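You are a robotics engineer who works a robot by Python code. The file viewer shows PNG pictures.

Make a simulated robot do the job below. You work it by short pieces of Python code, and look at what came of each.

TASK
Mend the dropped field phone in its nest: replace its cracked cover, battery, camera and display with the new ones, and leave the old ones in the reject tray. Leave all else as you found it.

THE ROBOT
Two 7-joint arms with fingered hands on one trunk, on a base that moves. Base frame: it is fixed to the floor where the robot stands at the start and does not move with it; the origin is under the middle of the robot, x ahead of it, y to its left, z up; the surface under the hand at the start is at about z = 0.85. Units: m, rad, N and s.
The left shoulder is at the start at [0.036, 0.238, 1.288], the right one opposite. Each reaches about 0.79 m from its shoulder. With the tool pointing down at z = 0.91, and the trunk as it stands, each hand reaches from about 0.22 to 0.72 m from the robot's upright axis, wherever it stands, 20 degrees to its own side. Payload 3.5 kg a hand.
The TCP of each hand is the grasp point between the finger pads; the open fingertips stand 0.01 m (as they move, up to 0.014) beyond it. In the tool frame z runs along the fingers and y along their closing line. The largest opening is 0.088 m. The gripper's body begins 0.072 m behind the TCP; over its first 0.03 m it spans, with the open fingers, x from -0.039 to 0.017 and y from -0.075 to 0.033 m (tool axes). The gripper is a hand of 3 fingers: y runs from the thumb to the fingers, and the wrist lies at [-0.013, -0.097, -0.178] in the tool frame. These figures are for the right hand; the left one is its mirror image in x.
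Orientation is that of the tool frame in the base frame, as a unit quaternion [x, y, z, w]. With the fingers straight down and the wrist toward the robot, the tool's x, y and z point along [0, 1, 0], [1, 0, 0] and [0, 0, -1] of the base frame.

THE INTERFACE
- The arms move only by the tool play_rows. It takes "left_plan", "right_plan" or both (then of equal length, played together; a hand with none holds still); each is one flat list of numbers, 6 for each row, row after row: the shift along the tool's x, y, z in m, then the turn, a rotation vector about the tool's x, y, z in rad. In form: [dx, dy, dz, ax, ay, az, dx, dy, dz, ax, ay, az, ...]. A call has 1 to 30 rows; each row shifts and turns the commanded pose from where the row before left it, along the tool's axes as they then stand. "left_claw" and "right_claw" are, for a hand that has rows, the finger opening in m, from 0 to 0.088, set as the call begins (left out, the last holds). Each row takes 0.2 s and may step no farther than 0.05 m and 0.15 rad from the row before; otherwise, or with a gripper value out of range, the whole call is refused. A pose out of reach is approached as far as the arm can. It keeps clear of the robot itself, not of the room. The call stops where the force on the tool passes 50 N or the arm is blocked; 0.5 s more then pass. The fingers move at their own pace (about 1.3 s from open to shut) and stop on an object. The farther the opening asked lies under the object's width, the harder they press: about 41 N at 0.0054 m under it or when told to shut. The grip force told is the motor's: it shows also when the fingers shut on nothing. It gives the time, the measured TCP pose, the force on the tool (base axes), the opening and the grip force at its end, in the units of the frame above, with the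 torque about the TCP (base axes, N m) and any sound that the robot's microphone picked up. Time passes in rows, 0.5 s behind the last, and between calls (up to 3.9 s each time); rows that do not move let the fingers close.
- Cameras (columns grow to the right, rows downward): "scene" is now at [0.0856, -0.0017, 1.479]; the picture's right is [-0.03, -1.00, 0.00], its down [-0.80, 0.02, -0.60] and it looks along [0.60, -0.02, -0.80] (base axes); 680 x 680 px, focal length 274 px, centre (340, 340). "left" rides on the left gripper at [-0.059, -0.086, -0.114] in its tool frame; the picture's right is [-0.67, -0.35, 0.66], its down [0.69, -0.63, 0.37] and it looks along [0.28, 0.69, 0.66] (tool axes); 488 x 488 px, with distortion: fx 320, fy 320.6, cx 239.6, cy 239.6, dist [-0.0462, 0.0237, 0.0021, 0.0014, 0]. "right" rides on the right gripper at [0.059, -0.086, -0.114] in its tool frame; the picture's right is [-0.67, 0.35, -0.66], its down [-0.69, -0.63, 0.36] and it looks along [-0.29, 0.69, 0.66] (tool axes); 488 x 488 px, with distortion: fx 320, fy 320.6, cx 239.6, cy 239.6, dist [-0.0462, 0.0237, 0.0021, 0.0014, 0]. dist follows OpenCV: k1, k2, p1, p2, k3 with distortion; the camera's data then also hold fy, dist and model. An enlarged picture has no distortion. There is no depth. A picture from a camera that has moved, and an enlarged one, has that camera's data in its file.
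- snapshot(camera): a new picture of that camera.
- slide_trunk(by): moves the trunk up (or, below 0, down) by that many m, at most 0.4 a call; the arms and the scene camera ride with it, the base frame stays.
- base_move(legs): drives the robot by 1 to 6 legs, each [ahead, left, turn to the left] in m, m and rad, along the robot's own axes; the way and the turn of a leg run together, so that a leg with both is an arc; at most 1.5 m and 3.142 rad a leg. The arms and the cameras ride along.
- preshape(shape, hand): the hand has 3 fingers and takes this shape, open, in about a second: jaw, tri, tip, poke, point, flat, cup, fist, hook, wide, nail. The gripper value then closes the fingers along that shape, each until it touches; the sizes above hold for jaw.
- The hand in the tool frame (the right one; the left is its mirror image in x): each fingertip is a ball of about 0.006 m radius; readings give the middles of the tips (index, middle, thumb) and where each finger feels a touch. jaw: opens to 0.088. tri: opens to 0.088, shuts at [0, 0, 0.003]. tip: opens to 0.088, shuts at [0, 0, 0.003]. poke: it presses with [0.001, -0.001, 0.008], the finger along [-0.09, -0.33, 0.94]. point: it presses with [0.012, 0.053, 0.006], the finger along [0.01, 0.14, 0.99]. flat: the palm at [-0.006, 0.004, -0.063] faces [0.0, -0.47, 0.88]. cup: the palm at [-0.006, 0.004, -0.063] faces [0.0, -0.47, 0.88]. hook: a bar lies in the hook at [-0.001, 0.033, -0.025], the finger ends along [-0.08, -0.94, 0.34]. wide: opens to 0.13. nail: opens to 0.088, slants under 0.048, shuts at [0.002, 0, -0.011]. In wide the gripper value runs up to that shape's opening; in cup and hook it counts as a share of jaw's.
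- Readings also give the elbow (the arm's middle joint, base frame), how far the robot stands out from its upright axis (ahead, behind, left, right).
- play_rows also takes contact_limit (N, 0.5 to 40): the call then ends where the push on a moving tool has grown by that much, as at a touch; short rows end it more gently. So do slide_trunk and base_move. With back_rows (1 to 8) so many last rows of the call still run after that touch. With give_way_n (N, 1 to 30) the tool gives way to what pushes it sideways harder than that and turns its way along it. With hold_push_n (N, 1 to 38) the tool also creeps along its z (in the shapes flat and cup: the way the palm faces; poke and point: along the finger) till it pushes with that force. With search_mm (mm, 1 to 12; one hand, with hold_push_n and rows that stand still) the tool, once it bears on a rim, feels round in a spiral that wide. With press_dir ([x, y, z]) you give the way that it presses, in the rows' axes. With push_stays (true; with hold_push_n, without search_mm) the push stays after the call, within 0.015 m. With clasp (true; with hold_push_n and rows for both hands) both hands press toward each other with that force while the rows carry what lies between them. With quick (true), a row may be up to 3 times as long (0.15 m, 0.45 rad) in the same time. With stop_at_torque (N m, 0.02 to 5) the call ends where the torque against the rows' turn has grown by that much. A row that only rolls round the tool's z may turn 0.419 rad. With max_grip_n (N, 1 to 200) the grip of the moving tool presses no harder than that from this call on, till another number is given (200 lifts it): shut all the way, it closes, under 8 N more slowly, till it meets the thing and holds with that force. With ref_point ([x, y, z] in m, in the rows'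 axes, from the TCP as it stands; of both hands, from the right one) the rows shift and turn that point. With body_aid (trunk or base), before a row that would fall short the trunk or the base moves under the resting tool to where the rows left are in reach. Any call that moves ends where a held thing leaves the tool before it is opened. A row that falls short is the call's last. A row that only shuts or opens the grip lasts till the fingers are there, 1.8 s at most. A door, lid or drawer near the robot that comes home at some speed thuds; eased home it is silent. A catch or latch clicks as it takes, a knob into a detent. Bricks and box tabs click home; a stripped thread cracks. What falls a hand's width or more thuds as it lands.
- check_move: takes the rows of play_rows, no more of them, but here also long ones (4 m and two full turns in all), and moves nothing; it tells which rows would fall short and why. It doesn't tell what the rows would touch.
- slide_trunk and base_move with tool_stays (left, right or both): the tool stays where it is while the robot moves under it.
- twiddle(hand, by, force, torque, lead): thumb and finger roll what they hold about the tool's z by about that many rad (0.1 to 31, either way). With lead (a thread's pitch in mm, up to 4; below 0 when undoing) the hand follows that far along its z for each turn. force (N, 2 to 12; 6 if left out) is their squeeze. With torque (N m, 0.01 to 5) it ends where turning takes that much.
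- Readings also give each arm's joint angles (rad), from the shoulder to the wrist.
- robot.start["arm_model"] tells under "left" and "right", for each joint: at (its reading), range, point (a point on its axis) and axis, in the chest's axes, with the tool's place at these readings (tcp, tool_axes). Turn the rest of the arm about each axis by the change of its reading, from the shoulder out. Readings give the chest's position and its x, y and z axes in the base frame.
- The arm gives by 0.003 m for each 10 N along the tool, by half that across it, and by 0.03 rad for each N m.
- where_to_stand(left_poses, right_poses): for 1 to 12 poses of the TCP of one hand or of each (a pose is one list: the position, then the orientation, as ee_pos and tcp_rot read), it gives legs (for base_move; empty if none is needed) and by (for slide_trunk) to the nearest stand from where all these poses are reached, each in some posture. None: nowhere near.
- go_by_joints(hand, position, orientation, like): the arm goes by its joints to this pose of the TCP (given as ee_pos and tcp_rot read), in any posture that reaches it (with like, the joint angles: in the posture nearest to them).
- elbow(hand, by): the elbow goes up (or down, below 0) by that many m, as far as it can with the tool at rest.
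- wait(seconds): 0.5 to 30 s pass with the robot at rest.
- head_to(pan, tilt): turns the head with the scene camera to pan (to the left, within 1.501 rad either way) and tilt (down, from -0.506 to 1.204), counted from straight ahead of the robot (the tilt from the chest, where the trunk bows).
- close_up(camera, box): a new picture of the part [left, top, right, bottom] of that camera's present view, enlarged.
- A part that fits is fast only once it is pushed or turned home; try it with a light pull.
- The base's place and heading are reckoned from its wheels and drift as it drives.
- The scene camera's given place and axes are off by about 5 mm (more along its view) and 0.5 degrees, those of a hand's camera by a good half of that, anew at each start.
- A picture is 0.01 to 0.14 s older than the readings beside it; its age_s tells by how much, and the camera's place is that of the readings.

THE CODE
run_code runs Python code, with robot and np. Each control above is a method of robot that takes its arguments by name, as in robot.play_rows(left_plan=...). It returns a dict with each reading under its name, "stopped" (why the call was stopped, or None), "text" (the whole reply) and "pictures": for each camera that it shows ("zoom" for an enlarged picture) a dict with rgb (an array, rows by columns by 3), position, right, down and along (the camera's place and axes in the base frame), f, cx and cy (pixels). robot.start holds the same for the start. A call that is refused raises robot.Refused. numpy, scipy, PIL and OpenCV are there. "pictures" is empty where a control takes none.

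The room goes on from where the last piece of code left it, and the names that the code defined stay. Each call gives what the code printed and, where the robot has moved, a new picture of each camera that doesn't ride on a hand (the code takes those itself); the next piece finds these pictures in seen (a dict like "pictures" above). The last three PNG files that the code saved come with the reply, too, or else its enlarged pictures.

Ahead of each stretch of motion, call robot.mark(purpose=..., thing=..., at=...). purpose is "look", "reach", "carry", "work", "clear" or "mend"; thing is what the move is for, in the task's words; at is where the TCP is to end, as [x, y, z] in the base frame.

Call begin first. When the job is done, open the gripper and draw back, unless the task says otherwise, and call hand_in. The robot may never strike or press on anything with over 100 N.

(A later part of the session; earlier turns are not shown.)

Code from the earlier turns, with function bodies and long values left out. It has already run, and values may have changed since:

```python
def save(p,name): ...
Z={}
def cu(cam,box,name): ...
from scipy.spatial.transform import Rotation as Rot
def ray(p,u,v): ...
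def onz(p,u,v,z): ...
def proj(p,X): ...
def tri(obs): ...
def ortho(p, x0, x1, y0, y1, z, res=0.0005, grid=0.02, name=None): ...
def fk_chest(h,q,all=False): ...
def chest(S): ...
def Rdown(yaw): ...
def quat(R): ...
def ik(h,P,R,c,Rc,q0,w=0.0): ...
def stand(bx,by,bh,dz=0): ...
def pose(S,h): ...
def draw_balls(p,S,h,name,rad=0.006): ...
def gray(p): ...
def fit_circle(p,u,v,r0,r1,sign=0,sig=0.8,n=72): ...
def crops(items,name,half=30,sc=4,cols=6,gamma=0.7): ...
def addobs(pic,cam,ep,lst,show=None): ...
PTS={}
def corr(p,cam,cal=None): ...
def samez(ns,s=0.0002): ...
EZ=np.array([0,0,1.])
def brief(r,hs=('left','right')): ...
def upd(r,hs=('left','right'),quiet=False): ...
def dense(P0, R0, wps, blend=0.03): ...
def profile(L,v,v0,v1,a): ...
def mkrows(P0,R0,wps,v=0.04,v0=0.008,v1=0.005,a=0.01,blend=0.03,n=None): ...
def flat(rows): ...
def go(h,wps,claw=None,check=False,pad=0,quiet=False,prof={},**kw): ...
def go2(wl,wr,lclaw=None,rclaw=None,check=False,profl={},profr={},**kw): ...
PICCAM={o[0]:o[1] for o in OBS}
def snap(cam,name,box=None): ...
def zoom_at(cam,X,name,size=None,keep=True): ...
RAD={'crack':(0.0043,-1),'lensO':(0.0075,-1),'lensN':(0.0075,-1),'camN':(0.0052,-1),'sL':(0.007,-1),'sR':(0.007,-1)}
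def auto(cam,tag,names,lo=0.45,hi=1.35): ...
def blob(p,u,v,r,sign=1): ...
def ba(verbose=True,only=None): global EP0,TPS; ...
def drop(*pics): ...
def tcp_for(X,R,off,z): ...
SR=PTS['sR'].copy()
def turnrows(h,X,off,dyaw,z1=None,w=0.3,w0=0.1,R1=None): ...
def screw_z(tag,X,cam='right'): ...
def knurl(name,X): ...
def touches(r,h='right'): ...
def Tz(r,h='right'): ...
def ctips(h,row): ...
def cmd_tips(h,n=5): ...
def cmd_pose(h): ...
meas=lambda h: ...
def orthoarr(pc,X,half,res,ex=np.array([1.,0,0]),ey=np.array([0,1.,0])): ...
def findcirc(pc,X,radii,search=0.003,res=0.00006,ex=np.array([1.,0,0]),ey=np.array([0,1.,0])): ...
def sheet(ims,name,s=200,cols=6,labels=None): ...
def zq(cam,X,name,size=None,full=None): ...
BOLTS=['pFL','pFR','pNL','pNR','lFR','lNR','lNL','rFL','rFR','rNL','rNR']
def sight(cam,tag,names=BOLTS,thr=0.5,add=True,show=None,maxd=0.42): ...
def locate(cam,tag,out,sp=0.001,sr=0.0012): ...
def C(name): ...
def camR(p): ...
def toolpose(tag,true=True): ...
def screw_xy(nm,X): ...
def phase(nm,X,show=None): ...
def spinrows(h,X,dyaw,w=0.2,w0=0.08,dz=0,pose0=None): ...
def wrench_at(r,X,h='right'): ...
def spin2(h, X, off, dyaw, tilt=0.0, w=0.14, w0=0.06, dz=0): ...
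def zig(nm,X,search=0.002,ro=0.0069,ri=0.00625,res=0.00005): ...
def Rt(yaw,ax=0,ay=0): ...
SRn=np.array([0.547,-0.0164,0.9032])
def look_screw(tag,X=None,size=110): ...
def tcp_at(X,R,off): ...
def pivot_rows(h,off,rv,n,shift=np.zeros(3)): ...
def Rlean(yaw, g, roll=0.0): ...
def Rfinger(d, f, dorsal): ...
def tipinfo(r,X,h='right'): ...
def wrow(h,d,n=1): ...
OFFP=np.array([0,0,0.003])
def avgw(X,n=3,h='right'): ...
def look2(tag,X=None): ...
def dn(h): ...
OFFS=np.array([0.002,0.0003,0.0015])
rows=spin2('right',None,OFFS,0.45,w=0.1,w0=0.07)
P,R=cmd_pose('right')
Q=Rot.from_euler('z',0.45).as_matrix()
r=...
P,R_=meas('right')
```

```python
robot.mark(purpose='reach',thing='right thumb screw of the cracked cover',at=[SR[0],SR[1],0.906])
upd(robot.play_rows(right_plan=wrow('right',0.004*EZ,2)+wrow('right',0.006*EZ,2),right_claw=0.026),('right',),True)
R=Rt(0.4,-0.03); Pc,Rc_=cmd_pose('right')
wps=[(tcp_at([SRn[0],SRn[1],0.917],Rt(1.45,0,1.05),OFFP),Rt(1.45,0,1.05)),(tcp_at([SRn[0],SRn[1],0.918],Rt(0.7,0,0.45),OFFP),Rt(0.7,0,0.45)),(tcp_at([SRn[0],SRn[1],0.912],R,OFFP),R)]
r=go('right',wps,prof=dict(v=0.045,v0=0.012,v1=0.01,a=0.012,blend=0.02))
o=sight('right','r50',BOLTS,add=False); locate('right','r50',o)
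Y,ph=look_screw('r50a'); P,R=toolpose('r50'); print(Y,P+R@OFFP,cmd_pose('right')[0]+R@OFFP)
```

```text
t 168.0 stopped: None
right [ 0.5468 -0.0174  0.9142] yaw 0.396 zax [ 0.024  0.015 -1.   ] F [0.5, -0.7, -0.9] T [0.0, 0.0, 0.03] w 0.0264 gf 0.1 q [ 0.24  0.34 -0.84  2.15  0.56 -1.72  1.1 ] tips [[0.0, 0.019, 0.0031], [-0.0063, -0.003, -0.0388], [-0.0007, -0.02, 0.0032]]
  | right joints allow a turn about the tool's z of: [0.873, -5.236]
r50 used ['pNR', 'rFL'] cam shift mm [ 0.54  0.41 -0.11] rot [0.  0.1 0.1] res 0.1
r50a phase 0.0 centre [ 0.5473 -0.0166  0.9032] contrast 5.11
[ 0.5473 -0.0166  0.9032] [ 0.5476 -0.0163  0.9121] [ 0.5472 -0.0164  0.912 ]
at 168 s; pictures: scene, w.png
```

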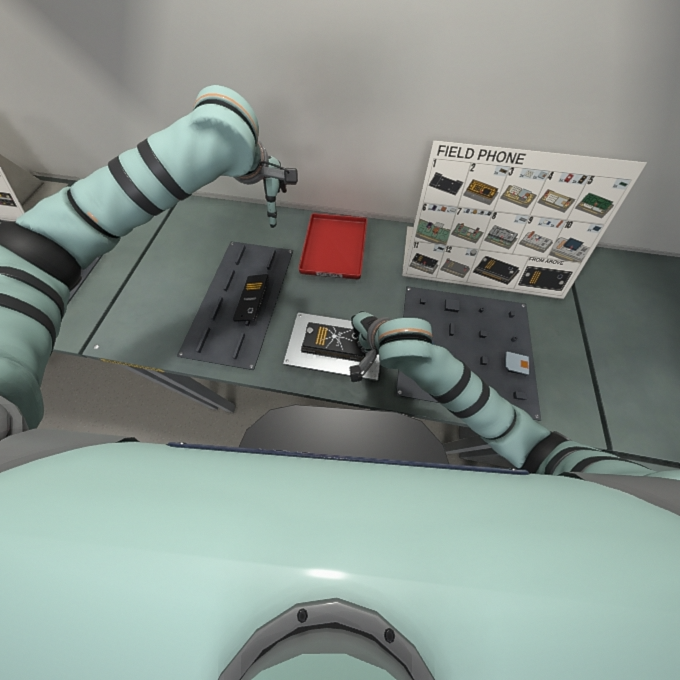

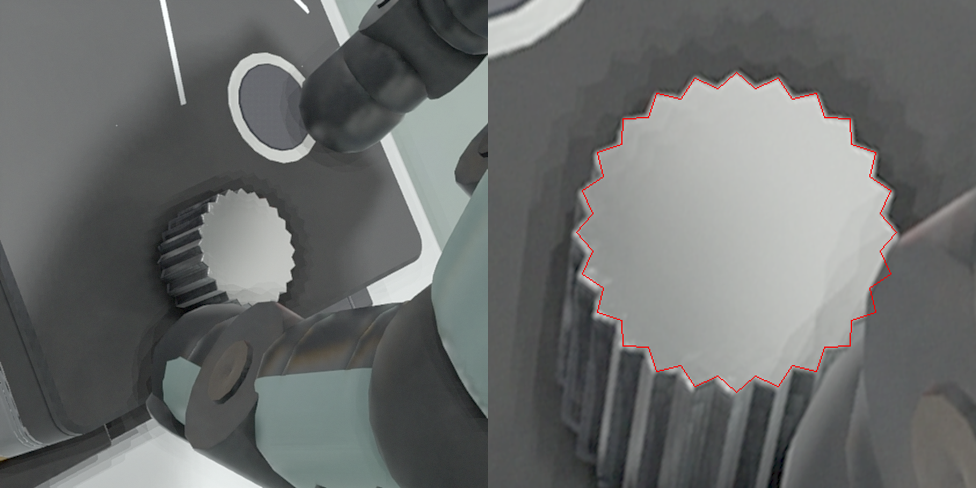

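```python
robot.mark(purpose='work',thing='right thumb screw of the cracked cover',at=[SR[0],SR[1],0.905])
R=Rt(0.4,-0.03)
r=go('right',[(tcp_at([0.547,-0.0166,0.9022],R,OFFP),R)],claw=0.021,prof=dict(v=0.004,v0=0.004,v1=0.002,a=0.002),quiet=True)
r=upd(robot.twiddle(hand='right',by=-6.28,force=6),('right',))
def screw3(tag,X,zs=None):
    # fit top-face height from the known axis
    o=sight('right' if 'hand' not in globals() else hand,tag,BOLTS,add=False); cam=PICCAM[tag]; locate(cam,tag,o)
    zq(cam,X,tag+'a',size=110); Y,ph,vis=zig(tag+'a',X,search=0.003); o_,d=Z[tag+'a']['position'],Y-C(tag+'a')['position']; o_=C(tag+'a')['position']
    t=np.dot(X[:2]-o_[:2],d[:2])/np.dot(d[:2],d[:2]); Yz=o_+t*d; print('top z by axis %.4f miss %.4f'%(Yz[2],np.linalg.norm(Yz[:2]-X[:2])))
    sheet([(255*(Z[tag+'a']['rgb']/255.)**0.6).astype(np.uint8),vis],'w.png',s=488); return Yz,ph
screw3('r51',np.array([0.5471,-0.0165,0.9042]))
```

```text
t 177.9 stopped: it turns too hard, or the strokes slip, at about 0.07 N m
right [ 0.5467 -0.0162  0.9056] yaw 0.399 zax [ 0.026  0.014 -1.   ] F [0.7, 0.1, 0.3] T [0.02, -0.02, 0.0] w 0.0176 gf 0.0 q [ 0.24  0.35 -0.86  2.13  0.54 -1.67  1.09] tips [[0.0075, 0.0125, 0.0025], [-0.0073, -0.0024, -0.0394], [-0.0071, -0.014, 0.0011]]
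  | left_mean force: [-0.09, -0.17, -0.05]
  | right_mean force: [-0.08, 0.12, 1.59]
  | fingers rolled: -1.92
  | strokes: 3
  | stopped: it turns too hard, or the strokes slip, at about 0.07 N m
r51 used ['pNR', 'rFL'] cam shift mm [ 0.25 -0.65 -0.06] rot [ 0.2 -0.3 -0.3] res 0.3
r51a phase 1.5 centre [ 0.5464 -0.0156  0.9042] contrast 5.95
top z by axis 0.9033 miss 0.0007
at 178 s; pictures: scene, w.png
```

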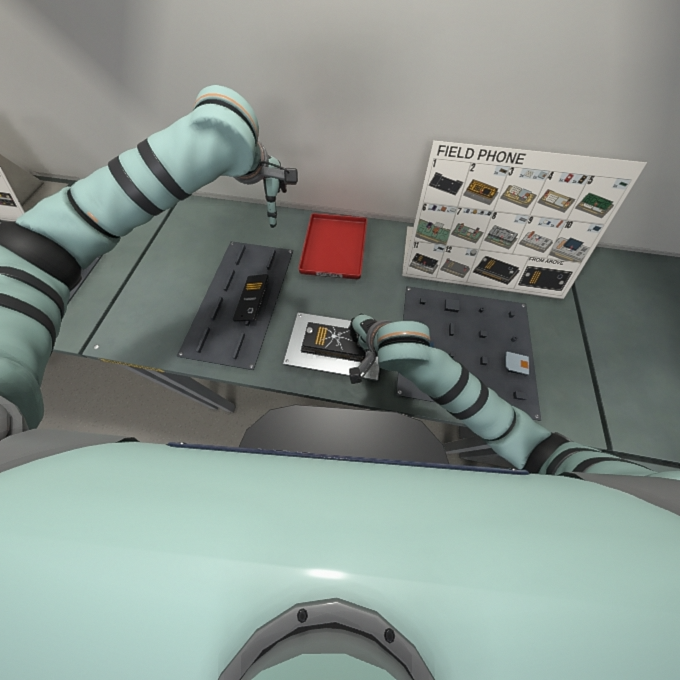

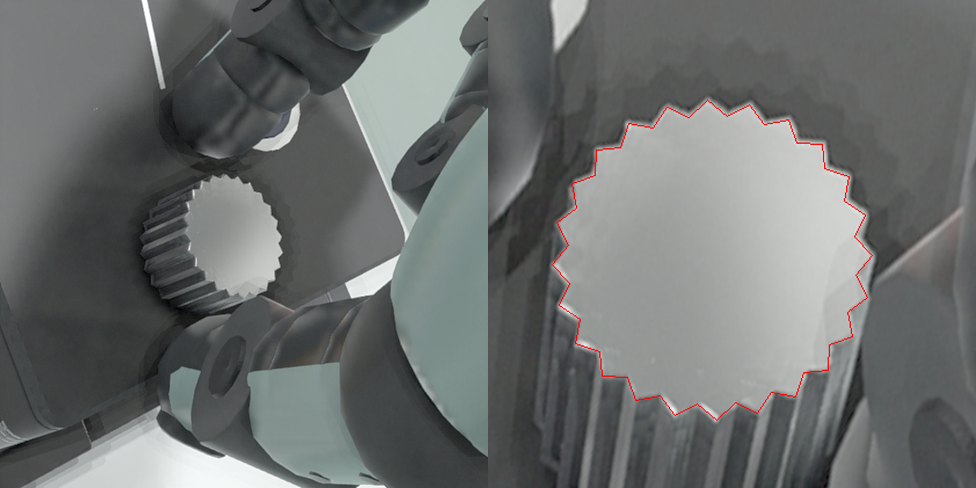

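```python
r=upd(robot.play_rows(right_plan=wrow('right',0.0008*EZ,1)+[0]*6,right_claw=0.023),('right',))
r=upd(robot.play_rows(right_plan=[0]*18,right_claw=0.0,max_grip_n=6),('right',))
r=upd(robot.play_rows(right_plan=flat(spin2('right',None,OFFP,0.92,w=0.16,w0=0.08))),('right',))
screw3('r52',np.array([0.5471,-0.0165,0.9036]))
```

```text
t 179.0 stopped: None
right [ 0.5459 -0.0174  0.9055] yaw 0.401 zax [ 0.025  0.012 -1.   ] F [0.5, -3.7, -0.5] T [-0.05, -0.01, 0.07] w 0.0235 gf 0.1 q [ 0.23  0.35 -0.86  2.13  0.54 -1.68  1.09] tips [[-0.0003, 0.0165, 0.0032], [-0.0076, -0.003, -0.0386], [-0.0001, -0.0195, 0.0034]]
  | right_touch: [-, -, [0.002, -0.0232, 0.0103]]
  | right joints allow a turn about the tool's z of: [0.873, -5.236]
t 180.5 stopped: stopped in row 1 (right hand): the held thing left the tool; the commanded pose is now the measured one
right [ 0.5467 -0.0148  0.9057] yaw 0.399 zax [ 0.026  0.014 -1.   ] F [2.3, 0.2, 0.4] T [-0.02, -0.01, 0.01] w 0.0139 gf 6.1 q [ 0.23  0.34 -0.86  2.13  0.54 -1.68  1.09] tips [[0.0007, 0.0099, 0.0032], [-0.007, -0.0019, -0.0453], [0.0001, -0.0124, 0.0023]]
  | left_mean force: [0.28, 0.06, 0.02]
  | right_mean force: [1.28, -1.67, 0.29]
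  | right_touch: [[0.0011, 0.0063, 0.0029], -, [0.0003, -0.0079, 0.0012]]
  | right joints allow a turn about the tool's z of: [0.873, -5.236]
  | stopped in row 1 (right hand): the held thing left the tool; the commanded pose is now the measured one
t 182.3 stopped: None
right [ 0.5471 -0.0145  0.906 ] yaw 1.316 zax [-0.     0.028 -1.   ] F [-1.2, 0.8, -0.3] T [0.01, 0.01, 0.01] w 0.0123 gf 5.3 q [ 0.58  0.65 -0.99  1.98  1.27 -1.18  0.11] tips [[0.0009, 0.008, 0.0032], [-0.0071, -0.0009, -0.0487], [0.0014, -0.0127, 0.0018]]
  | right_touch: [[0.0003, 0.0056, 0.0028], -, [0.0003, -0.0093, 0.0019]]
  | right joints allow a turn about the tool's z of: [1.745, -4.363]
r52 used ['pFR', 'pNL', 'pNR', 'lNR'] cam shift mm [ 1.25 -0.33 -0.73] rot [-1.4  0.9  1.7] res 0.4
r52a phase 13.5 centre [ 0.5477 -0.0168  0.9036] contrast 2.58
top z by axis 0.9038 miss 0.0006
at 182 s; pictures: scene, w.png
```

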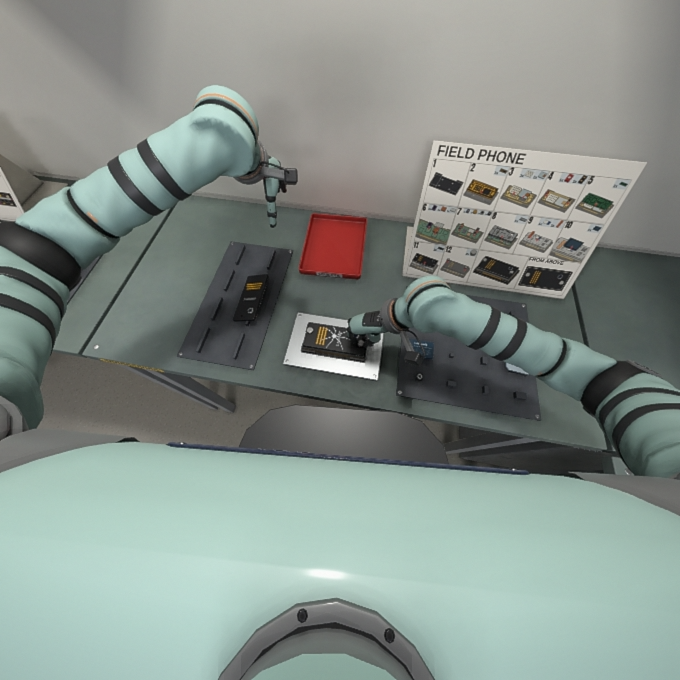

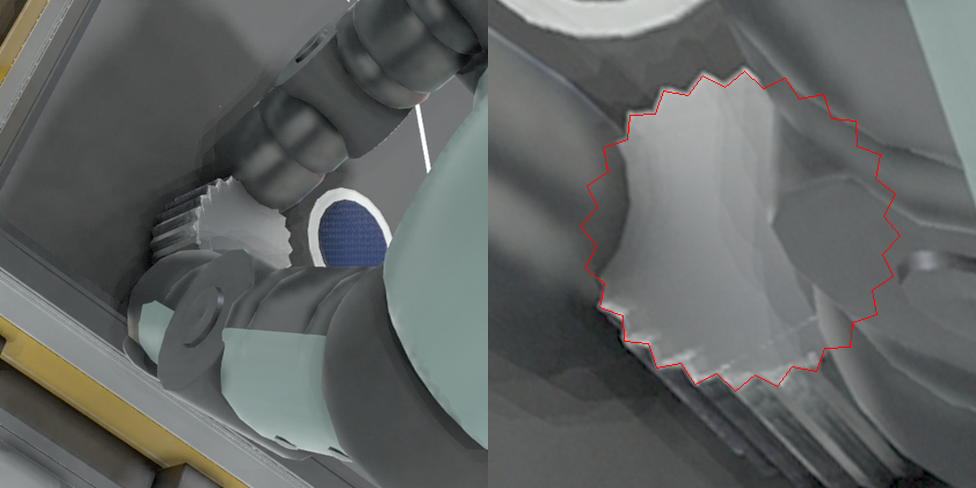

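```python
def getyaw(h,R=None):
    R=cmd_pose(h)[1] if R is None else R; y=np.arctan2(R[1,1],R[0,1])
    if h=='right' and y<-1.8: y+=2*np.pi
    if h=='left' and y>1.8: y-=2*np.pi
    return y
def rollrows(dyaw,w=0.32,w0=0.12):
    ts=np.r_[0,profile(abs(dyaw),w,w0,w0,0.12)]; return np.array([[0,0,0,0,0,-np.sign(dyaw)*d] for d in np.diff(ts)])
def fixrow(h,X,z,dyaw=0.1):
    # one ordinary row that levels the tool and puts the TCP on the axis
    P0,R0=cmd_pose(h); R1=Rdown(getyaw(h,R0)+dyaw); return np.r_[R0.T@(np.array([X[0],X[1],z])-P0),Rot.from_matrix(R0.T@R1).as_rotvec()]
AX=np.array([0.5472,-0.0166,0.9038])
rows=np.vstack([fixrow('right',AX,0.9058),rollrows(2.9-getyaw('right')-0.1)]); print(robot.check_move(right_plan=flat(rows))['text'])
r=upd(robot.play_rows(right_plan=flat(rows)),('right',))
rows=np.vstack([np.zeros((2,6)),rollrows(-2.8,w=0.4)])
r=upd(robot.play_rows(right_plan=flat(rows),right_claw=0.023),('right',))
screw3('r53',AX+[0,0,0.0005])
```

```text
every row is in reach
right fingertips at the last pose, as now bent (base frame): [[0.539, -0.016, 0.903], [0.55, -0.01, 0.955], [0.56, -0.021, 0.904]]
t 184.3 stopped: None
right [ 0.5462 -0.0157  0.9069] yaw 2.903 zax [-0.004  0.002 -1.   ] F [-1.8, 0.4, 1.9] T [-0.02, 0.0, -0.01] w 0.0088 gf 5.6 q [ 1.02  0.39 -1.23  1.4   2.33 -1.94 -1.18] tips [[0.001, 0.0083, 0.0039], [-0.0067, -0.0026, -0.0493], [0.0014, -0.0127, 0.0018]]
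  | right_touch: [[0.0013, 0.006, 0.0035], -, [0.0011, -0.0087, 0.0014]]
  | right joints allow a turn about the tool's z of: [3.491, -2.793]
t 188.0 stopped: None
right [ 0.5473 -0.0162  0.9068] yaw 0.098 zax [-0.001  0.001 -1.   ] F [0.1, 1.1, -0.1] T [0.01, -0.02, 0.01] w 0.0248 gf 0.0 q [ 0.22  0.23 -0.87  2.1   0.44 -1.92  1.41] tips [[0.0, 0.0183, 0.0032], [-0.0073, -0.0029, -0.04], [-0.0005, -0.0182, 0.0029]]
  | right joints allow a turn about the tool's z of: [0.524, -5.585]
r53 used ['pFL', 'pNR'] cam shift mm [ 0.73 -1.02  0.23] rot [ 0.2 -0.1 -1.4] res 0.6
r53a phase 3.75 centre [ 0.5472 -0.0163  0.9043] contrast 5.83
top z by axis 0.9042 miss 0.0002
at 188 s; pictures: scene, w.png
```

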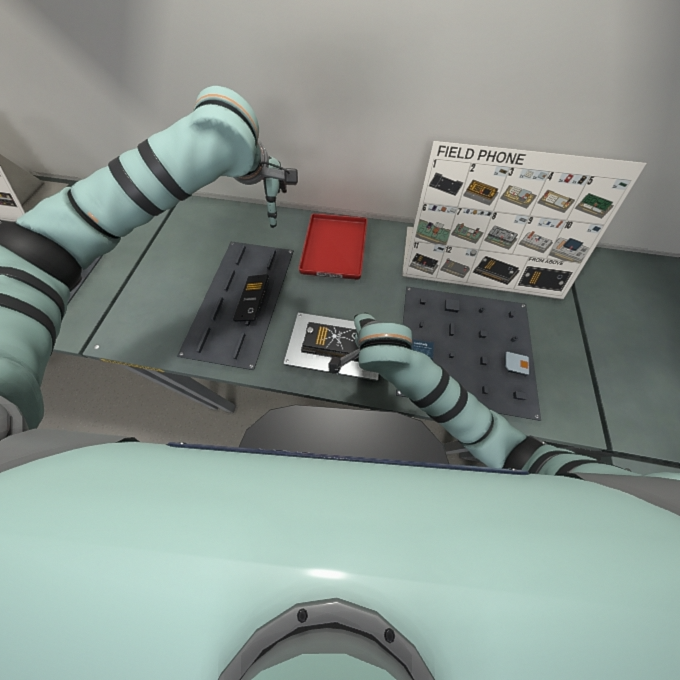

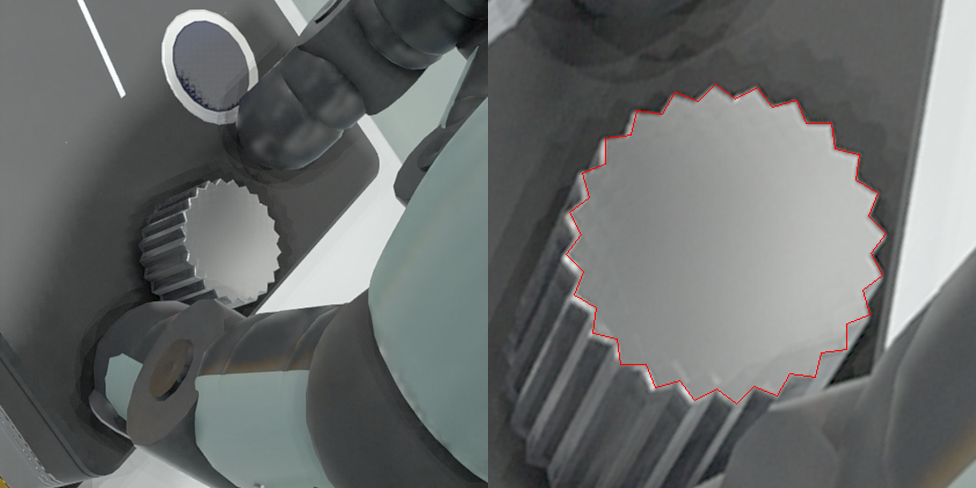

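```python
def stroke(h,X,z,y0,y1,grip=6,back=True,dz=0.0):
    r=upd(robot.play_rows(**{h+'_plan':flat(np.vstack([fixrow(h,X,z,0.0),np.zeros((2,6))])),h+'_claw':0.0},max_grip_n=grip),(h,),True)
    print(' grip',r[h+'_fingertips'][0],r[h+'_fingertips'][2],r[h+'_gripper_force'],r['stopped'])
    r=upd(robot.play_rows(**{h+'_plan':flat(rollrows(y1-getyaw(h)))}),(h,),True)
    print(' turned',r[h+'_fingertips'][0],r[h+'_fingertips'][2],r[h+'_gripper_force'],'F',r[h+'_wrist_force'],'T',r[h+'_ft_torque'],r['stopped'],r[h+'_ee_pos'])
    if back: upd(robot.play_rows(**{h+'_plan':flat(np.vstack([np.zeros((2,6)),rollrows(y0-getyaw(h),w=0.4)])),h+'_claw':0.023}),(h,),True)
    return r
stroke('right',AX,0.9058,0.1,3.1); Yz,ph=screw3('r54',AX+[0,0,0.001])
stroke('right',AX,max(0.9058,Yz[2]+0.0005),0.1,3.1); Yz,ph=screw3('r55',np.r_[AX[:2],Yz[2]+0.0007])
```

```text
grip [-0.0005, 0.0101, 0.0031] [-0.0011, -0.0126, 0.0015] 6.3 None
 turned [-0.0005, 0.0101, 0.0031] [0.0008, -0.0111, 0.002] 5.2 F [-1.4, -1.3, 0.9] T [-0.05, 0.0, 0.0] None [0.5464, -0.0173, 0.9062]
r54 used ['pFL', 'pNR'] cam shift mm [ 1.07  1.11 -0.03] rot [ 0.5 -0.4 -0.8] res 0.6
r54a phase 11.25 centre [ 0.5469 -0.0154  0.9048] contrast 5.36
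top z by axis 0.9039 miss 0.0009
 grip [0.0004, 0.01, 0.0047] [0.0004, -0.0114, 0.002] 5.8 None
 turned [0.0004, 0.01, 0.0047] [0.0007, -0.0116, 0.002] 6.3 F [-0.3, -0.1, 0.9] T [-0.01, 0.0, 0.02] None [0.5465, -0.0153, 0.9056]
r55 used ['pFL', 'pNR'] cam shift mm [0.46 0.29 0.69] rot [0.1 0.2 0.4] res 0.2
r55a phase 11.25 centre [ 0.5468 -0.0164  0.9046] contrast 4.93
top z by axis 0.9041 miss 0.0000
at 204 s; pictures: scene, w.png
```

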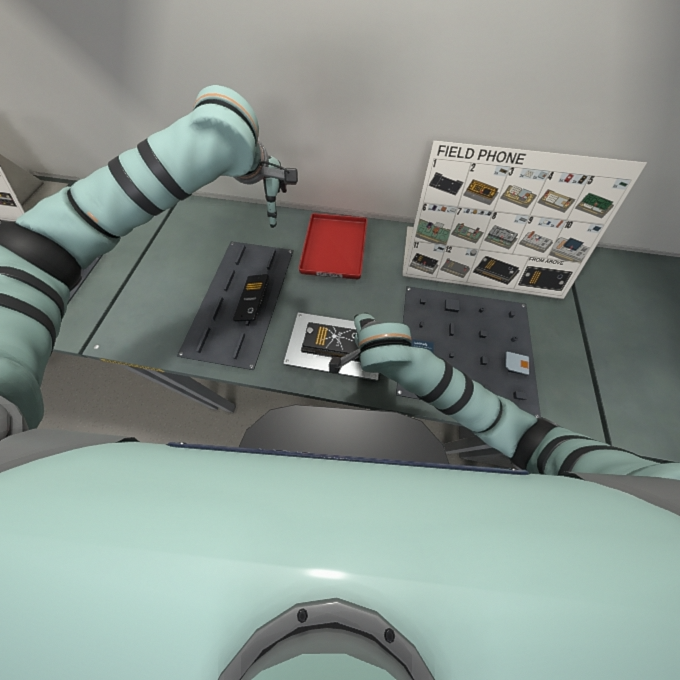

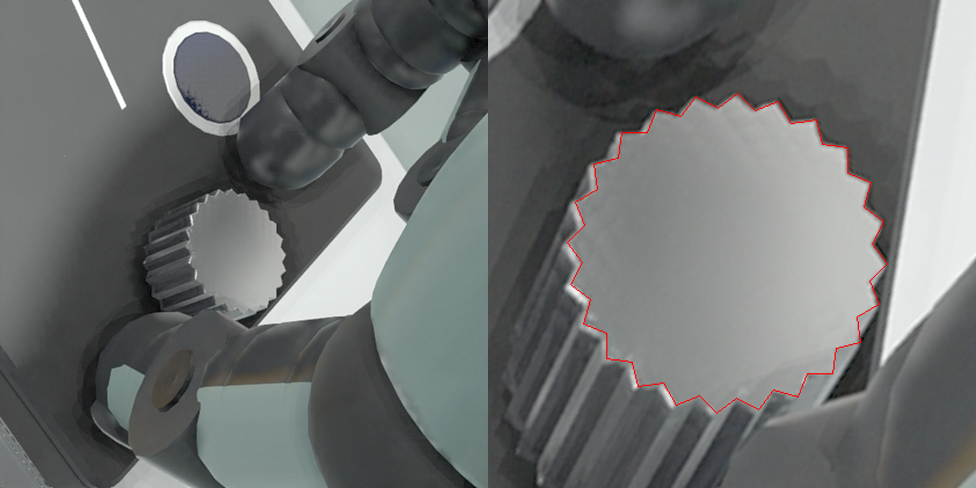

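```python
def rel_lens(nm,zt=0.9036):
    pc=C(nm); L,r_,s,vis=findcirc(pc,PTS['lensO'],[0.0074]); import io,contextlib
    with contextlib.redirect_stdout(io.StringIO()): Y,ph,vis2=zig(nm,np.r_[SR[:2],zt],search=0.003)
    A=SR[:2]+(L-PTS['lensO'])[:2]; o_=pc['position']; d=Y-o_; t=np.dot(A-o_[:2],d[:2])/np.dot(d[:2],d[:2]); Yz=o_+t*d
    print(nm,'lens score %.2f'%s,'lens shift',((L-PTS['lensO'])*1000).round(1),'top z %.4f miss %.4f'%(Yz[2],np.linalg.norm(Yz[:2]-A)),'phase',ph)
for n in ['r24a','r27a','r50a','r51a','r53a','r54a','r55a']: rel_lens(n)
```

```text
r24a lens score 0.97 lens shift [ 0.2 -0.3  0. ] top z 0.9032 miss 0.0003 phase 6.0
r27a lens score 0.97 lens shift [-0.1  0.2  0. ] top z 0.9031 miss 0.0003 phase 5.25
r50a lens score 0.70 lens shift [ 0.3 -0.2  0. ] top z 0.9034 miss 0.0001 phase 0.0
r51a lens score 0.32 lens shift [0.2 0.3 0. ] top z 0.9037 miss 0.0003 phase 1.5
r53a lens score 0.80 lens shift [ 0.6 -0.3  0. ] top z 0.9040 miss 0.0002 phase 3.75
r54a lens score 0.92 lens shift [0.6 0.5 0. ] top z 0.9042 miss 0.0001 phase 11.25
r55a lens score 0.83 lens shift [-0.1 -0.1  0. ] top z 0.9046 miss 0.0002 phase 11.25
at 204 s; pictures: none, as the robot has not moved
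```

```python
import io,contextlib
def height(tag,cam,X0,ref,zt):
    # X0: screw axis as first measured; ref: landmark on the cover
    with contextlib.redirect_stdout(io.StringIO()):
        zq(cam,np.r_[X0[:2],zt],tag,size=110); zq(cam,PTS[ref],tag+'l'); pc=C(tag)
        L,r_,s,vis=findcirc(C(tag+'l'),PTS[ref],[RAD[ref][0]]); Y,ph,vis2=zig(tag,np.r_[X0[:2],zt],search=0.003)
    A=X0[:2]+(L-PTS[ref])[:2]; o_=pc['position']; d=Y-o_; t=np.dot(A-o_[:2],d[:2])/np.dot(d[:2],d[:2]); Yz=o_+t*d
    print(tag,'ref %.2f'%s,'top z %.4f miss %.4f'%(Yz[2],np.linalg.norm(Yz[:2]-A)),'phase',ph)
    sheet([(255*(Z[tag]['rgb']/255.)**0.6).astype(np.uint8),vis2],'w.png',s=420); return Yz[2]
print(robot.check_move(right_plan=flat(rollrows(3.8)))['text'])
zt=0.9046
for i in range(2):
    stroke('right',AX,max(0.9058,zt+0.001),0.0,3.8); zt=height('r56_%d'%i,'right',SR,'lensO',zt+0.0004)
```

```text
every row is in reach
right fingertips at the last pose, as now bent (base frame): [[0.535, -0.028, 0.902], [0.545, -0.009, 0.944], [0.56, -0.004, 0.903]]
 grip [0.001, 0.01, 0.0041] [-0.0008, -0.0133, 0.0033] 2.6 None
 turned [0.0004, 0.0105, 0.0036] [-0.0006, -0.0122, 0.0023] 6.1 F [-0.4, -0.9, 1.2] T [0.01, 0.01, -0.03] None [0.5461, -0.016, 0.9058]
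r56_0 ref 0.96 top z 0.9048 miss 0.0003 phase 1.5
 grip [-0.0004, 0.0088, 0.0043] [0.0001, -0.0129, 0.0034] 3.0 None
 turned [0.0015, 0.0098, 0.0048] [0.0015, -0.0115, 0.0034] 6.4 F [-2.7, -1.6, 0.3] T [0.0, -0.01, 0.02] None [0.5473, -0.0154, 0.9069]
r56_1 ref 0.96 top z 0.9054 miss 0.0002 phase 11.25
at 222 s; pictures: scene, w.png
```

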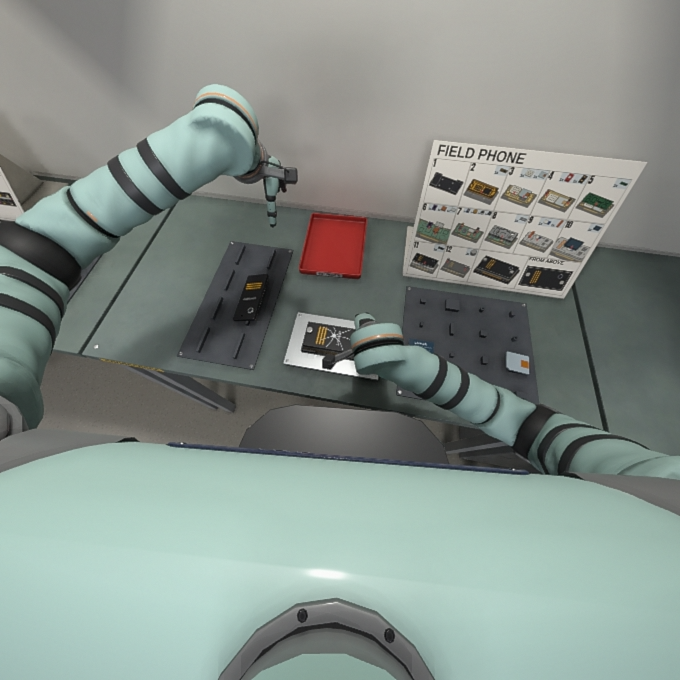

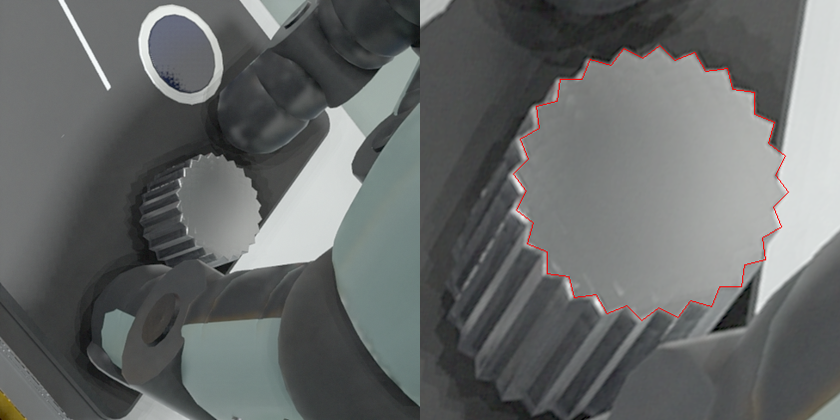

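```python
def stroke2(h,X,z,y0,y1,grip=6,pull=0.003):
    r=upd(robot.play_rows(**{h+'_plan':flat(np.vstack([fixrow(h,X,z,0.0),np.zeros((2,6))])),h+'_claw':0.0},max_grip_n=grip),(h,),True)
    rows=np.vstack([rollrows(y1-getyaw(h)),[[0,0,-pull/2,0,0,0]]*2,np.zeros((2,6))])
    r=upd(robot.play_rows(**{h+'_plan':flat(rows)}),(h,),True)
    print(' pulled',r[h+'_fingertips'][0],r[h+'_fingertips'][2],r[h+'_gripper_force'],'F',r.get(h+'_mean force'),r['stopped'],r[h+'_ee_pos'],r.get(h+'_touch'))
    return r
def windback(h,X,z,y0):
    upd(robot.play_rows(**{h+'_plan':flat(np.vstack([np.zeros((1,6)),fixrow(h,X,z,0.0),rollrows(y0-getyaw(h),w=0.4)])),h+'_claw':0.023}),(h,),True)
r=stroke2('right',AX,zt+0.0008,0.0,3.8)
zq('right',np.r_[SR[:2],0.907],'r57',size=110); zq('scene',np.r_[SR[:2],0.903],'s57',size=30); sheet([(255*(Z[n]['rgb']/255.)**0.6).astype(np.uint8) for n in ['r57','s57']],'w.png',s=488)
```

```text
pulled [0.0, 0.0095, 0.0038] [0.0014, -0.0118, 0.0033] 3.5 F [-1.09, -0.33, -0.85] None [0.5471, -0.016, 0.9069] [[-0.0003, 0.0055, 0.0045], None, [0.0013, -0.0079, 0.0025]]
at 227 s; pictures: scene, w.png
```

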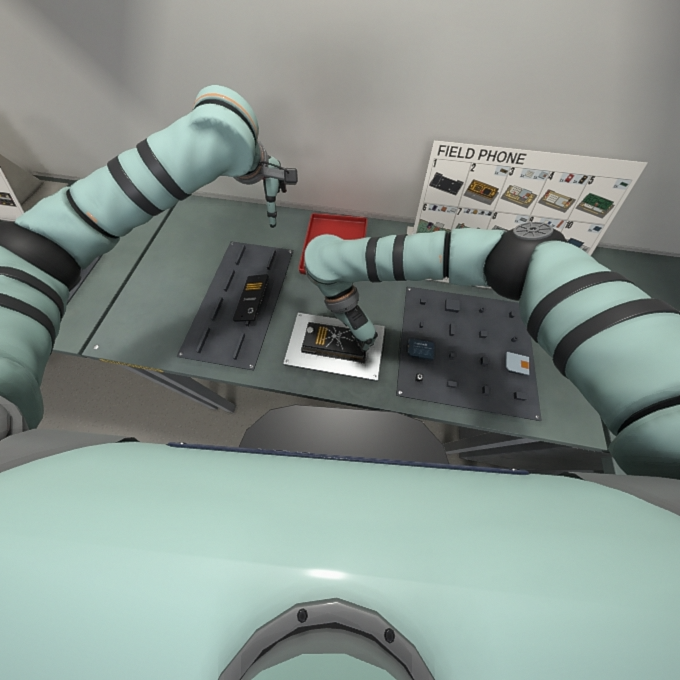

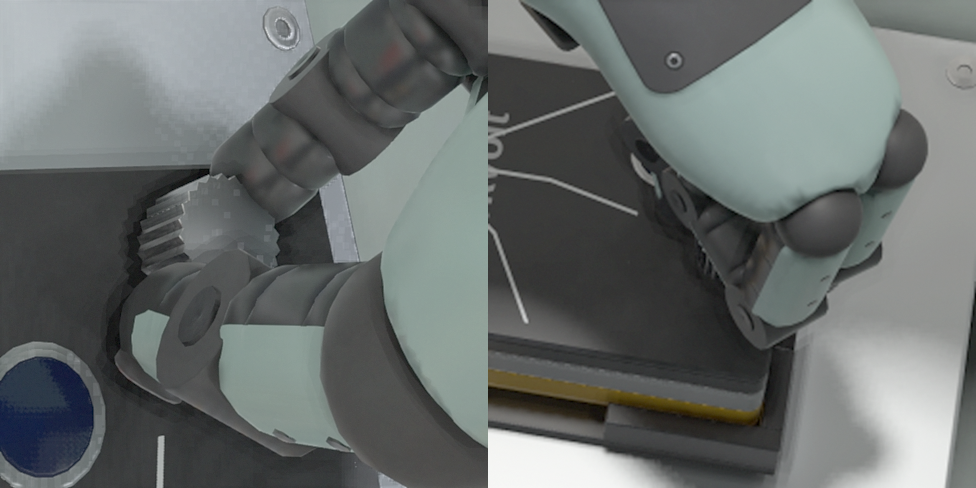

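```python
windback('right',AX,0.9066,0.0); zt=height('r58','right',SR,'lensO',0.9058)
r=stroke2('right',AX,zt+0.0008,0.0,3.8,pull=0.004)
```

```text
r58 ref 0.95 top z 0.9058 miss 0.0000 phase 3.0
 pulled [0.0008, 0.0108, 0.0034] [0.0011, -0.0111, 0.0022] 6.0 F [0.43, -1.71, -0.79] None [0.5486, -0.0152, 0.9114] [[0.0004, 0.0073, 0.0042], None, [-0.0001, -0.0061, 0.0022]]
at 237 s; pictures: scene, w.png
```

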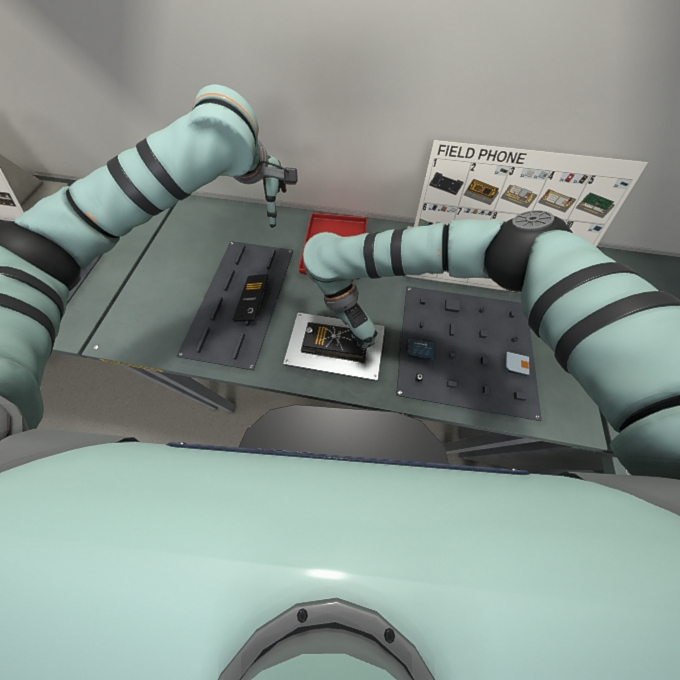

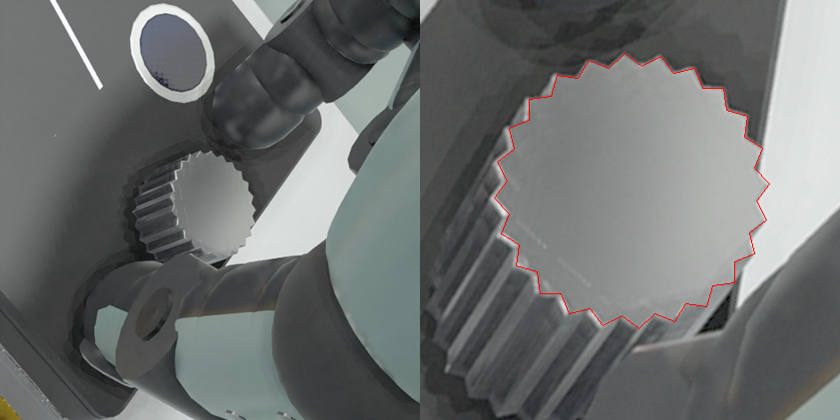

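```python
def g6(n,g=0.6): return (255*(Z[n]['rgb']/255.)**g).astype(np.uint8)
zq('right',np.r_[SR[:2],0.909],'r59',size=110); sheet([g6('r57'),g6('r59')],'w.png',s=488)
```

```text
at 237 s; pictures: w.png
```

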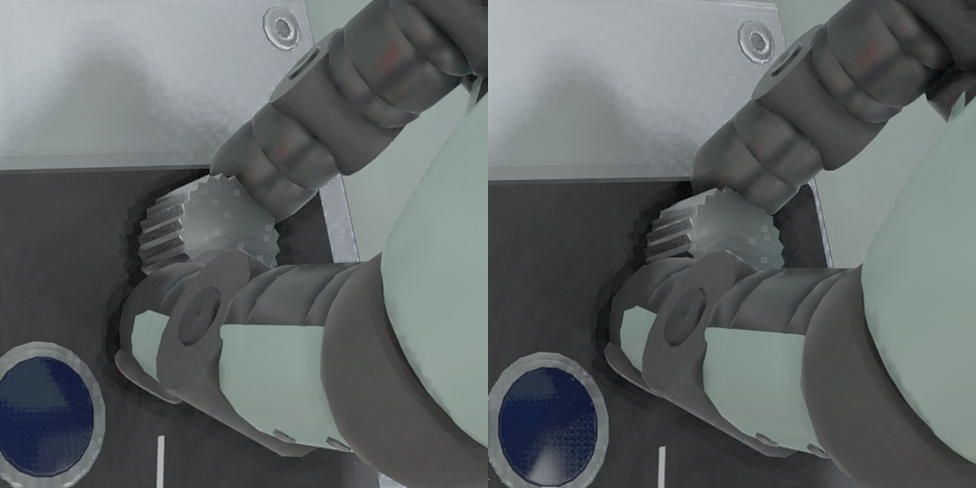

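```python
print(toolpose('r57',False)[0],toolpose('r59',False)[0])
rel_lens('r57',0.906); rel_lens('r59',0.907)
```

```text
[ 0.5458 -0.0167  0.9083] [ 0.5474 -0.0157  0.9102]
r57 lens score 0.48 lens shift [ 0.3 -1.3  0. ] top z 0.9056 miss 0.0000 phase 3.0
r59 lens score 0.48 lens shift [-2.5  0.2  0. ] top z 0.9069 miss 0.0003 phase 3.75
at 237 s; pictures: none, as the robot has not moved
```

```python
upd(robot.play_rows(right_plan=[0,0,0.002,0,0,0]*2),('right',),True)
windback('right',AX,0.9068,0.0); zt=height('r60','right',SR,'lensO',0.9062)
stroke('right',AX,zt+0.0008,0.0,3.8); zt=height('r61','right',SR,'lensO',zt+0.0004)
stroke('right',AX,zt+0.0008,0.0,3.8); zt=height('r62','right',SR,'lensO',zt+0.0004)
```

```text
r60 ref 0.91 top z 0.9060 miss 0.0002 phase 4.5
 grip [-0.0005, 0.0104, 0.0028] [-0.0007, -0.0108, 0.0016] 6.1 None
 turned [-0.0005, 0.0104, 0.0028] [0.0009, -0.0103, 0.0018] 5.7 F [0.4, -0.3, 0.0] T [0.01, -0.01, -0.02] None [0.5465, -0.0161, 0.9067]
r61 ref 0.96 top z 0.9059 miss 0.0008 phase 9.75
 grip [0.0, 0.009, 0.004] [0.0005, -0.0135, 0.0027] 5.8 None
 turned [-0.0003, 0.0103, 0.0045] [-0.0002, -0.0119, 0.0026] 5.9 F [-0.5, 0.1, 2.2] T [-0.01, 0.02, -0.01] None [0.5462, -0.0156, 0.9055]
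r62 ref 0.94 top z 0.9065 miss 0.0003 phase 10.5
at 260 s; pictures: scene, w.png
```

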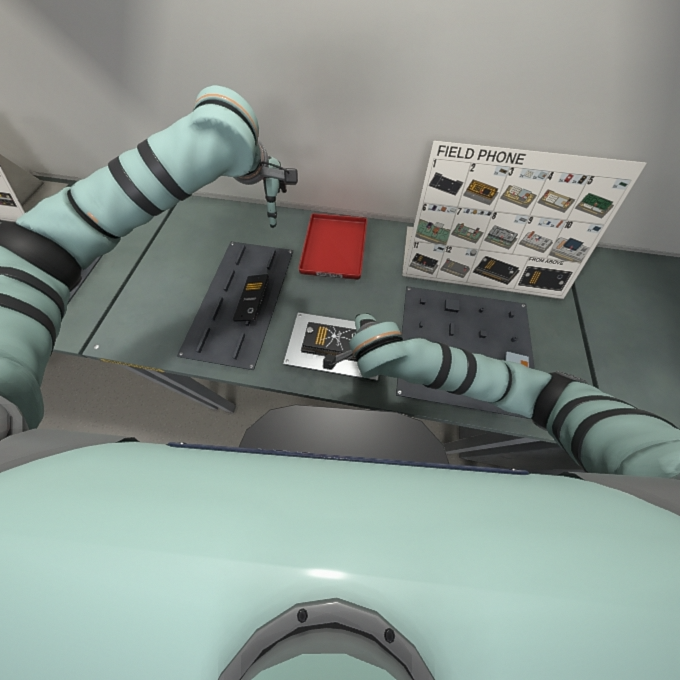

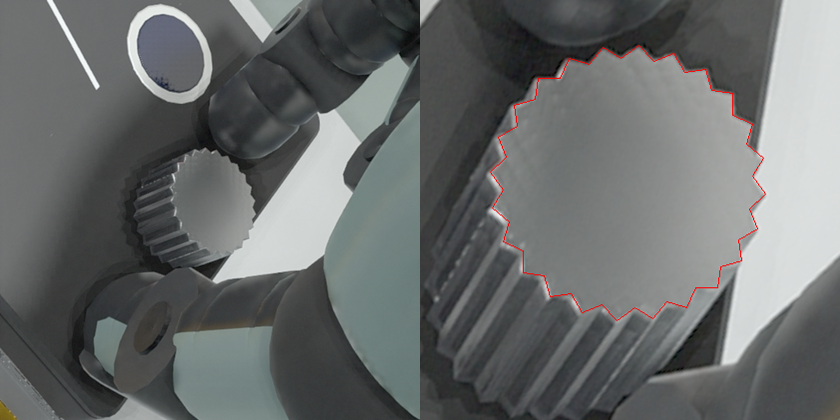

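```python
r=upd(robot.play_rows(right_plan=flat(np.vstack([fixrow('right',AX,0.9066,0.0),np.zeros((2,6))])),right_claw=0.0,max_grip_n=8),('right',),True)
r=upd(robot.play_rows(right_plan=flat([[0,0,-0.00125,0,0,-0.12]]*4+[[0]*6]*2)),('right',))
def lens_state(tag,cam='right',ref='lensO'):
    o=sight(cam,tag,BOLTS,add=False); locate(cam,tag,o); zq(cam,PTS[ref],tag+'l'); L,r_,s,vis=findcirc(C(tag+'l'),PTS[ref],[RAD[ref][0]],search=0.005); print('ref shift',((L-PTS[ref])*1000).round(1),'score %.2f'%s)
lens_state('r63'); zq('right',np.r_[SR[:2],0.906],'r63a',size=110); sheet([g6('r63a')],'w.png',s=488)
```

```text
t 263.2 stopped: None
right [ 0.5463 -0.0179  0.9104] yaw 0.480 zax [ 0.003  0.005 -1.   ] F [-0.4, -0.1, -0.6] T [-0.01, -0.01, 0.0] w 0.0085 gf 3.8 q [ 0.72  0.64 -1.28  2.16  0.71 -1.53  1.54] tips [[0.0014, 0.009, 0.0039], [-0.007, -0.0031, -0.0456], [0.0004, -0.0133, 0.0031]]
  | left_mean force: [-0.22, 0.04, 0.07]
  | right_mean force: [0.13, -0.23, 0.08]
  | right_touch: [[0.0018, 0.0053, 0.0046], -, [0.0009, -0.0094, 0.0037]]
  | right joints allow a turn about the tool's z of: [1.222, -1.047]
r63 used ['pNL', 'pNR', 'rFL'] cam shift mm [ 0.79 -0.42  0.79] rot [ 0.3  0.4 -2.2] res 0.6
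ref shift [-0.1  0.2  0. ] score 0.49
at 263 s; pictures: scene, w.png
```

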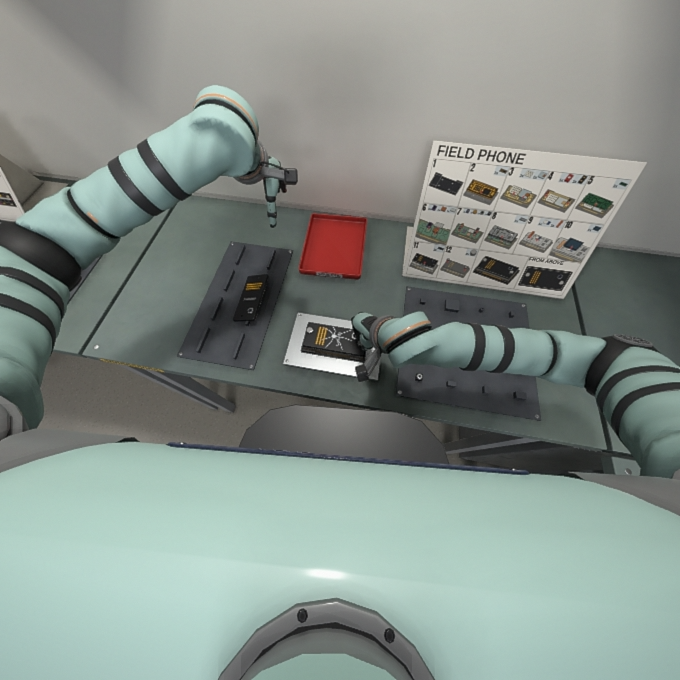

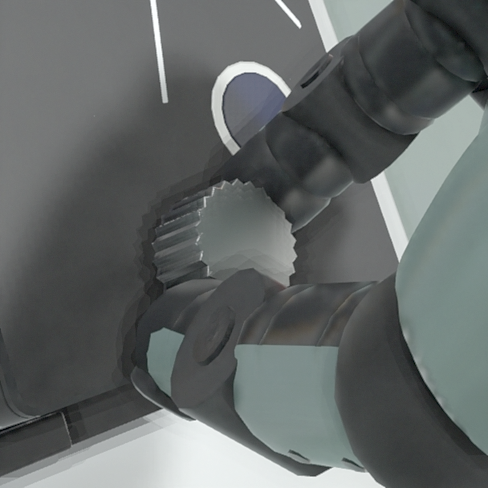

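```python
robot.mark(purpose='carry',thing='right thumb screw',at=[0.547,-0.017,0.945])
Pc,Rc_=cmd_pose('right')
r=go('right',[(Pc+[0,0,0.032],Rc_)],prof=dict(v=0.007,v0=0.003,v1=0.004,a=0.002))
P,R=meas('right'); zq('right',P+[0,0,-0.01],'r64',size=110); zq('scene',P+[0,0,-0.02],'s64',size=50); sheet([g6('r64'),g6('s64')],'w.png',s=600)
```

```text
t 265.6 stopped: None
right [ 0.5454 -0.017   0.9427] yaw 0.477 zax [ 0.003  0.005 -1.   ] F [0.8, -1.2, -0.2] T [-0.01, -0.01, -0.03] w 0.0081 gf 3.3 q [ 0.76  0.65 -1.23  2.23  0.83 -1.65  1.58] tips [[0.0014, 0.009, 0.0039], [-0.007, -0.0023, -0.0456], [0.0004, -0.0133, 0.0031]]
  | right_touch: [[0.0019, 0.0044, 0.0039], -, [0.0018, -0.0094, 0.0023]]
  | right joints allow a turn about the tool's z of: [1.047, -5.236]
at 266 s; pictures: scene, w.png
```

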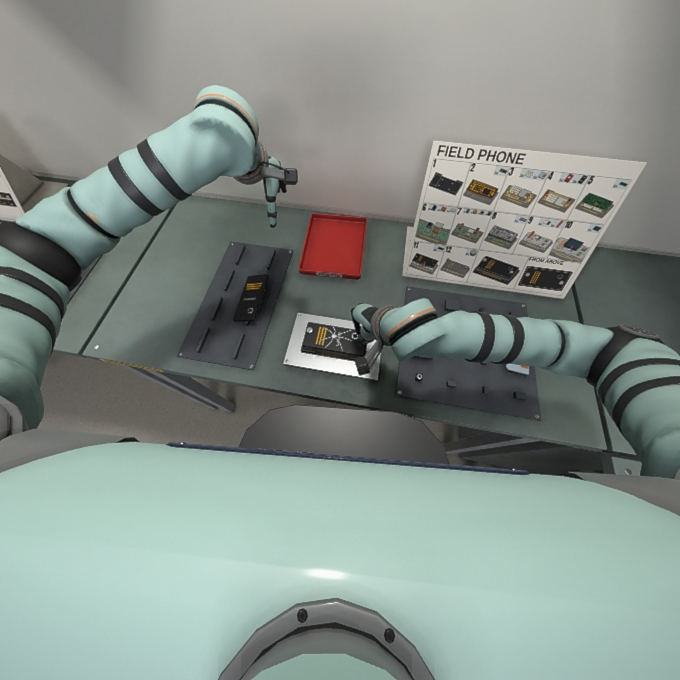

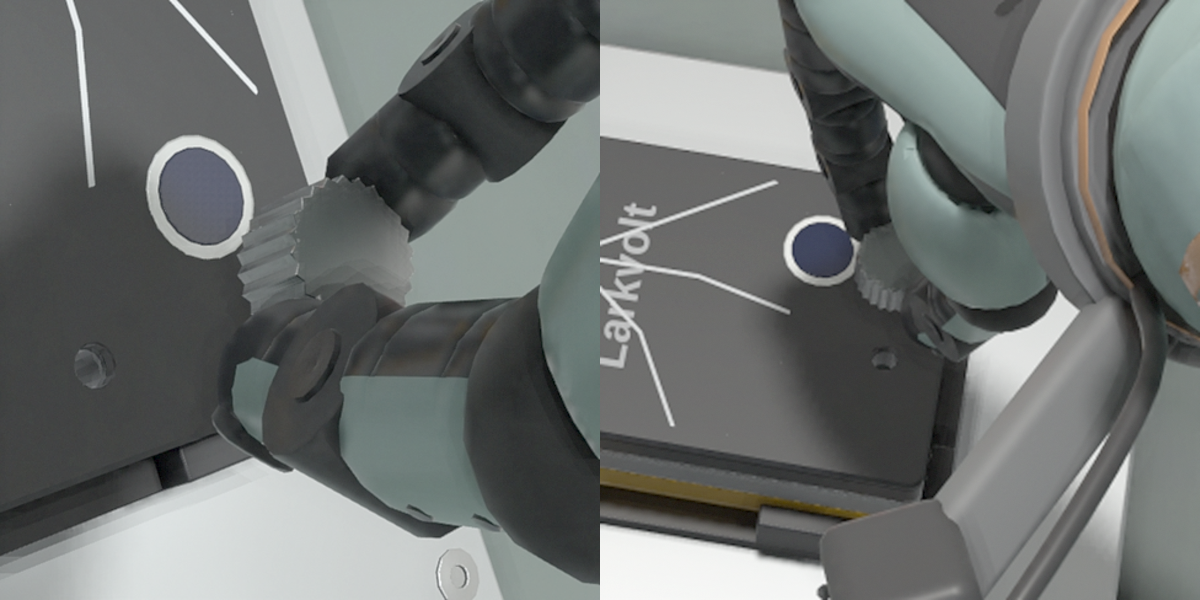

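```python
H1=PTS['h1'].copy(); H2=PTS['h2'].copy()
robot.mark(purpose='carry',thing='right thumb screw',at=[H1[0],H1[1],0.881])
R=Rdown(0.0)
wps=[(np.array([0.62,-0.25,0.95]),Rdown(0.15)),(np.array([H1[0]+0.002,H1[1],0.925]),R),(np.array([H1[0]+0.002,H1[1]-0.001,0.9]),R)]
r=go('right',wps,prof=dict(v=0.04,v0=0.01,v1=0.005,a=0.01,blend=0.04))
o=sight('right','r65',BOLTS,add=True,show='auto.png'); locate('right','r65',o)
zq('right',H1+[0,0,0.012],'r65a',size=120); zq('right',H2,'r65b'); sheet([g6('r65a'),g6('r65b')],'w.png',s=600); snap('right','r65')
```

```text
t 269.2 stopped: None
right [ 0.6647 -0.3301  0.8979] yaw -0.003 zax [ 0.006 -0.    -1.   ] F [-0.3, 1.0, -0.6] T [0.0, -0.02, -0.02] w 0.0063 gf 3.4 q [ 0.6   1.23 -1.04  1.81  0.83 -0.86  1.24] tips [[0.0014, 0.009, 0.0039], [-0.0077, -0.0026, -0.0475], [0.0003, -0.0122, 0.0033]]
  | right_touch: [[0.0011, 0.0059, 0.0038], -, [0.0011, -0.0084, 0.0028]]
  | right joints allow a turn about the tool's z of: [2.618, -0.349]
r65 used ['rFL', 'rFR'] cam shift mm [ 1.06 -0.75 -1.32] rot [-0.3  0.1  0.8] res 0.4
Traceback (most recent call last):
  File "code103", line 8, in <module>
    zq('right',H1+[0,0,0.012],'r65a',size=120); zq('right',H2,'r65b'); sheet([g6('r65a'),g6('r65b')],'w.png',s=600); snap('right','r65')
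                                                                                         ~~^^^^^^^^
  File "code98", line 2, in g6
    def g6(n,g=0.6): return (255*(Z[n]['rgb']/255.)**g).astype(np.uint8)
                                  ~^^^
KeyError: 'r65b'
at 269 s; pictures: scene, auto.png
```

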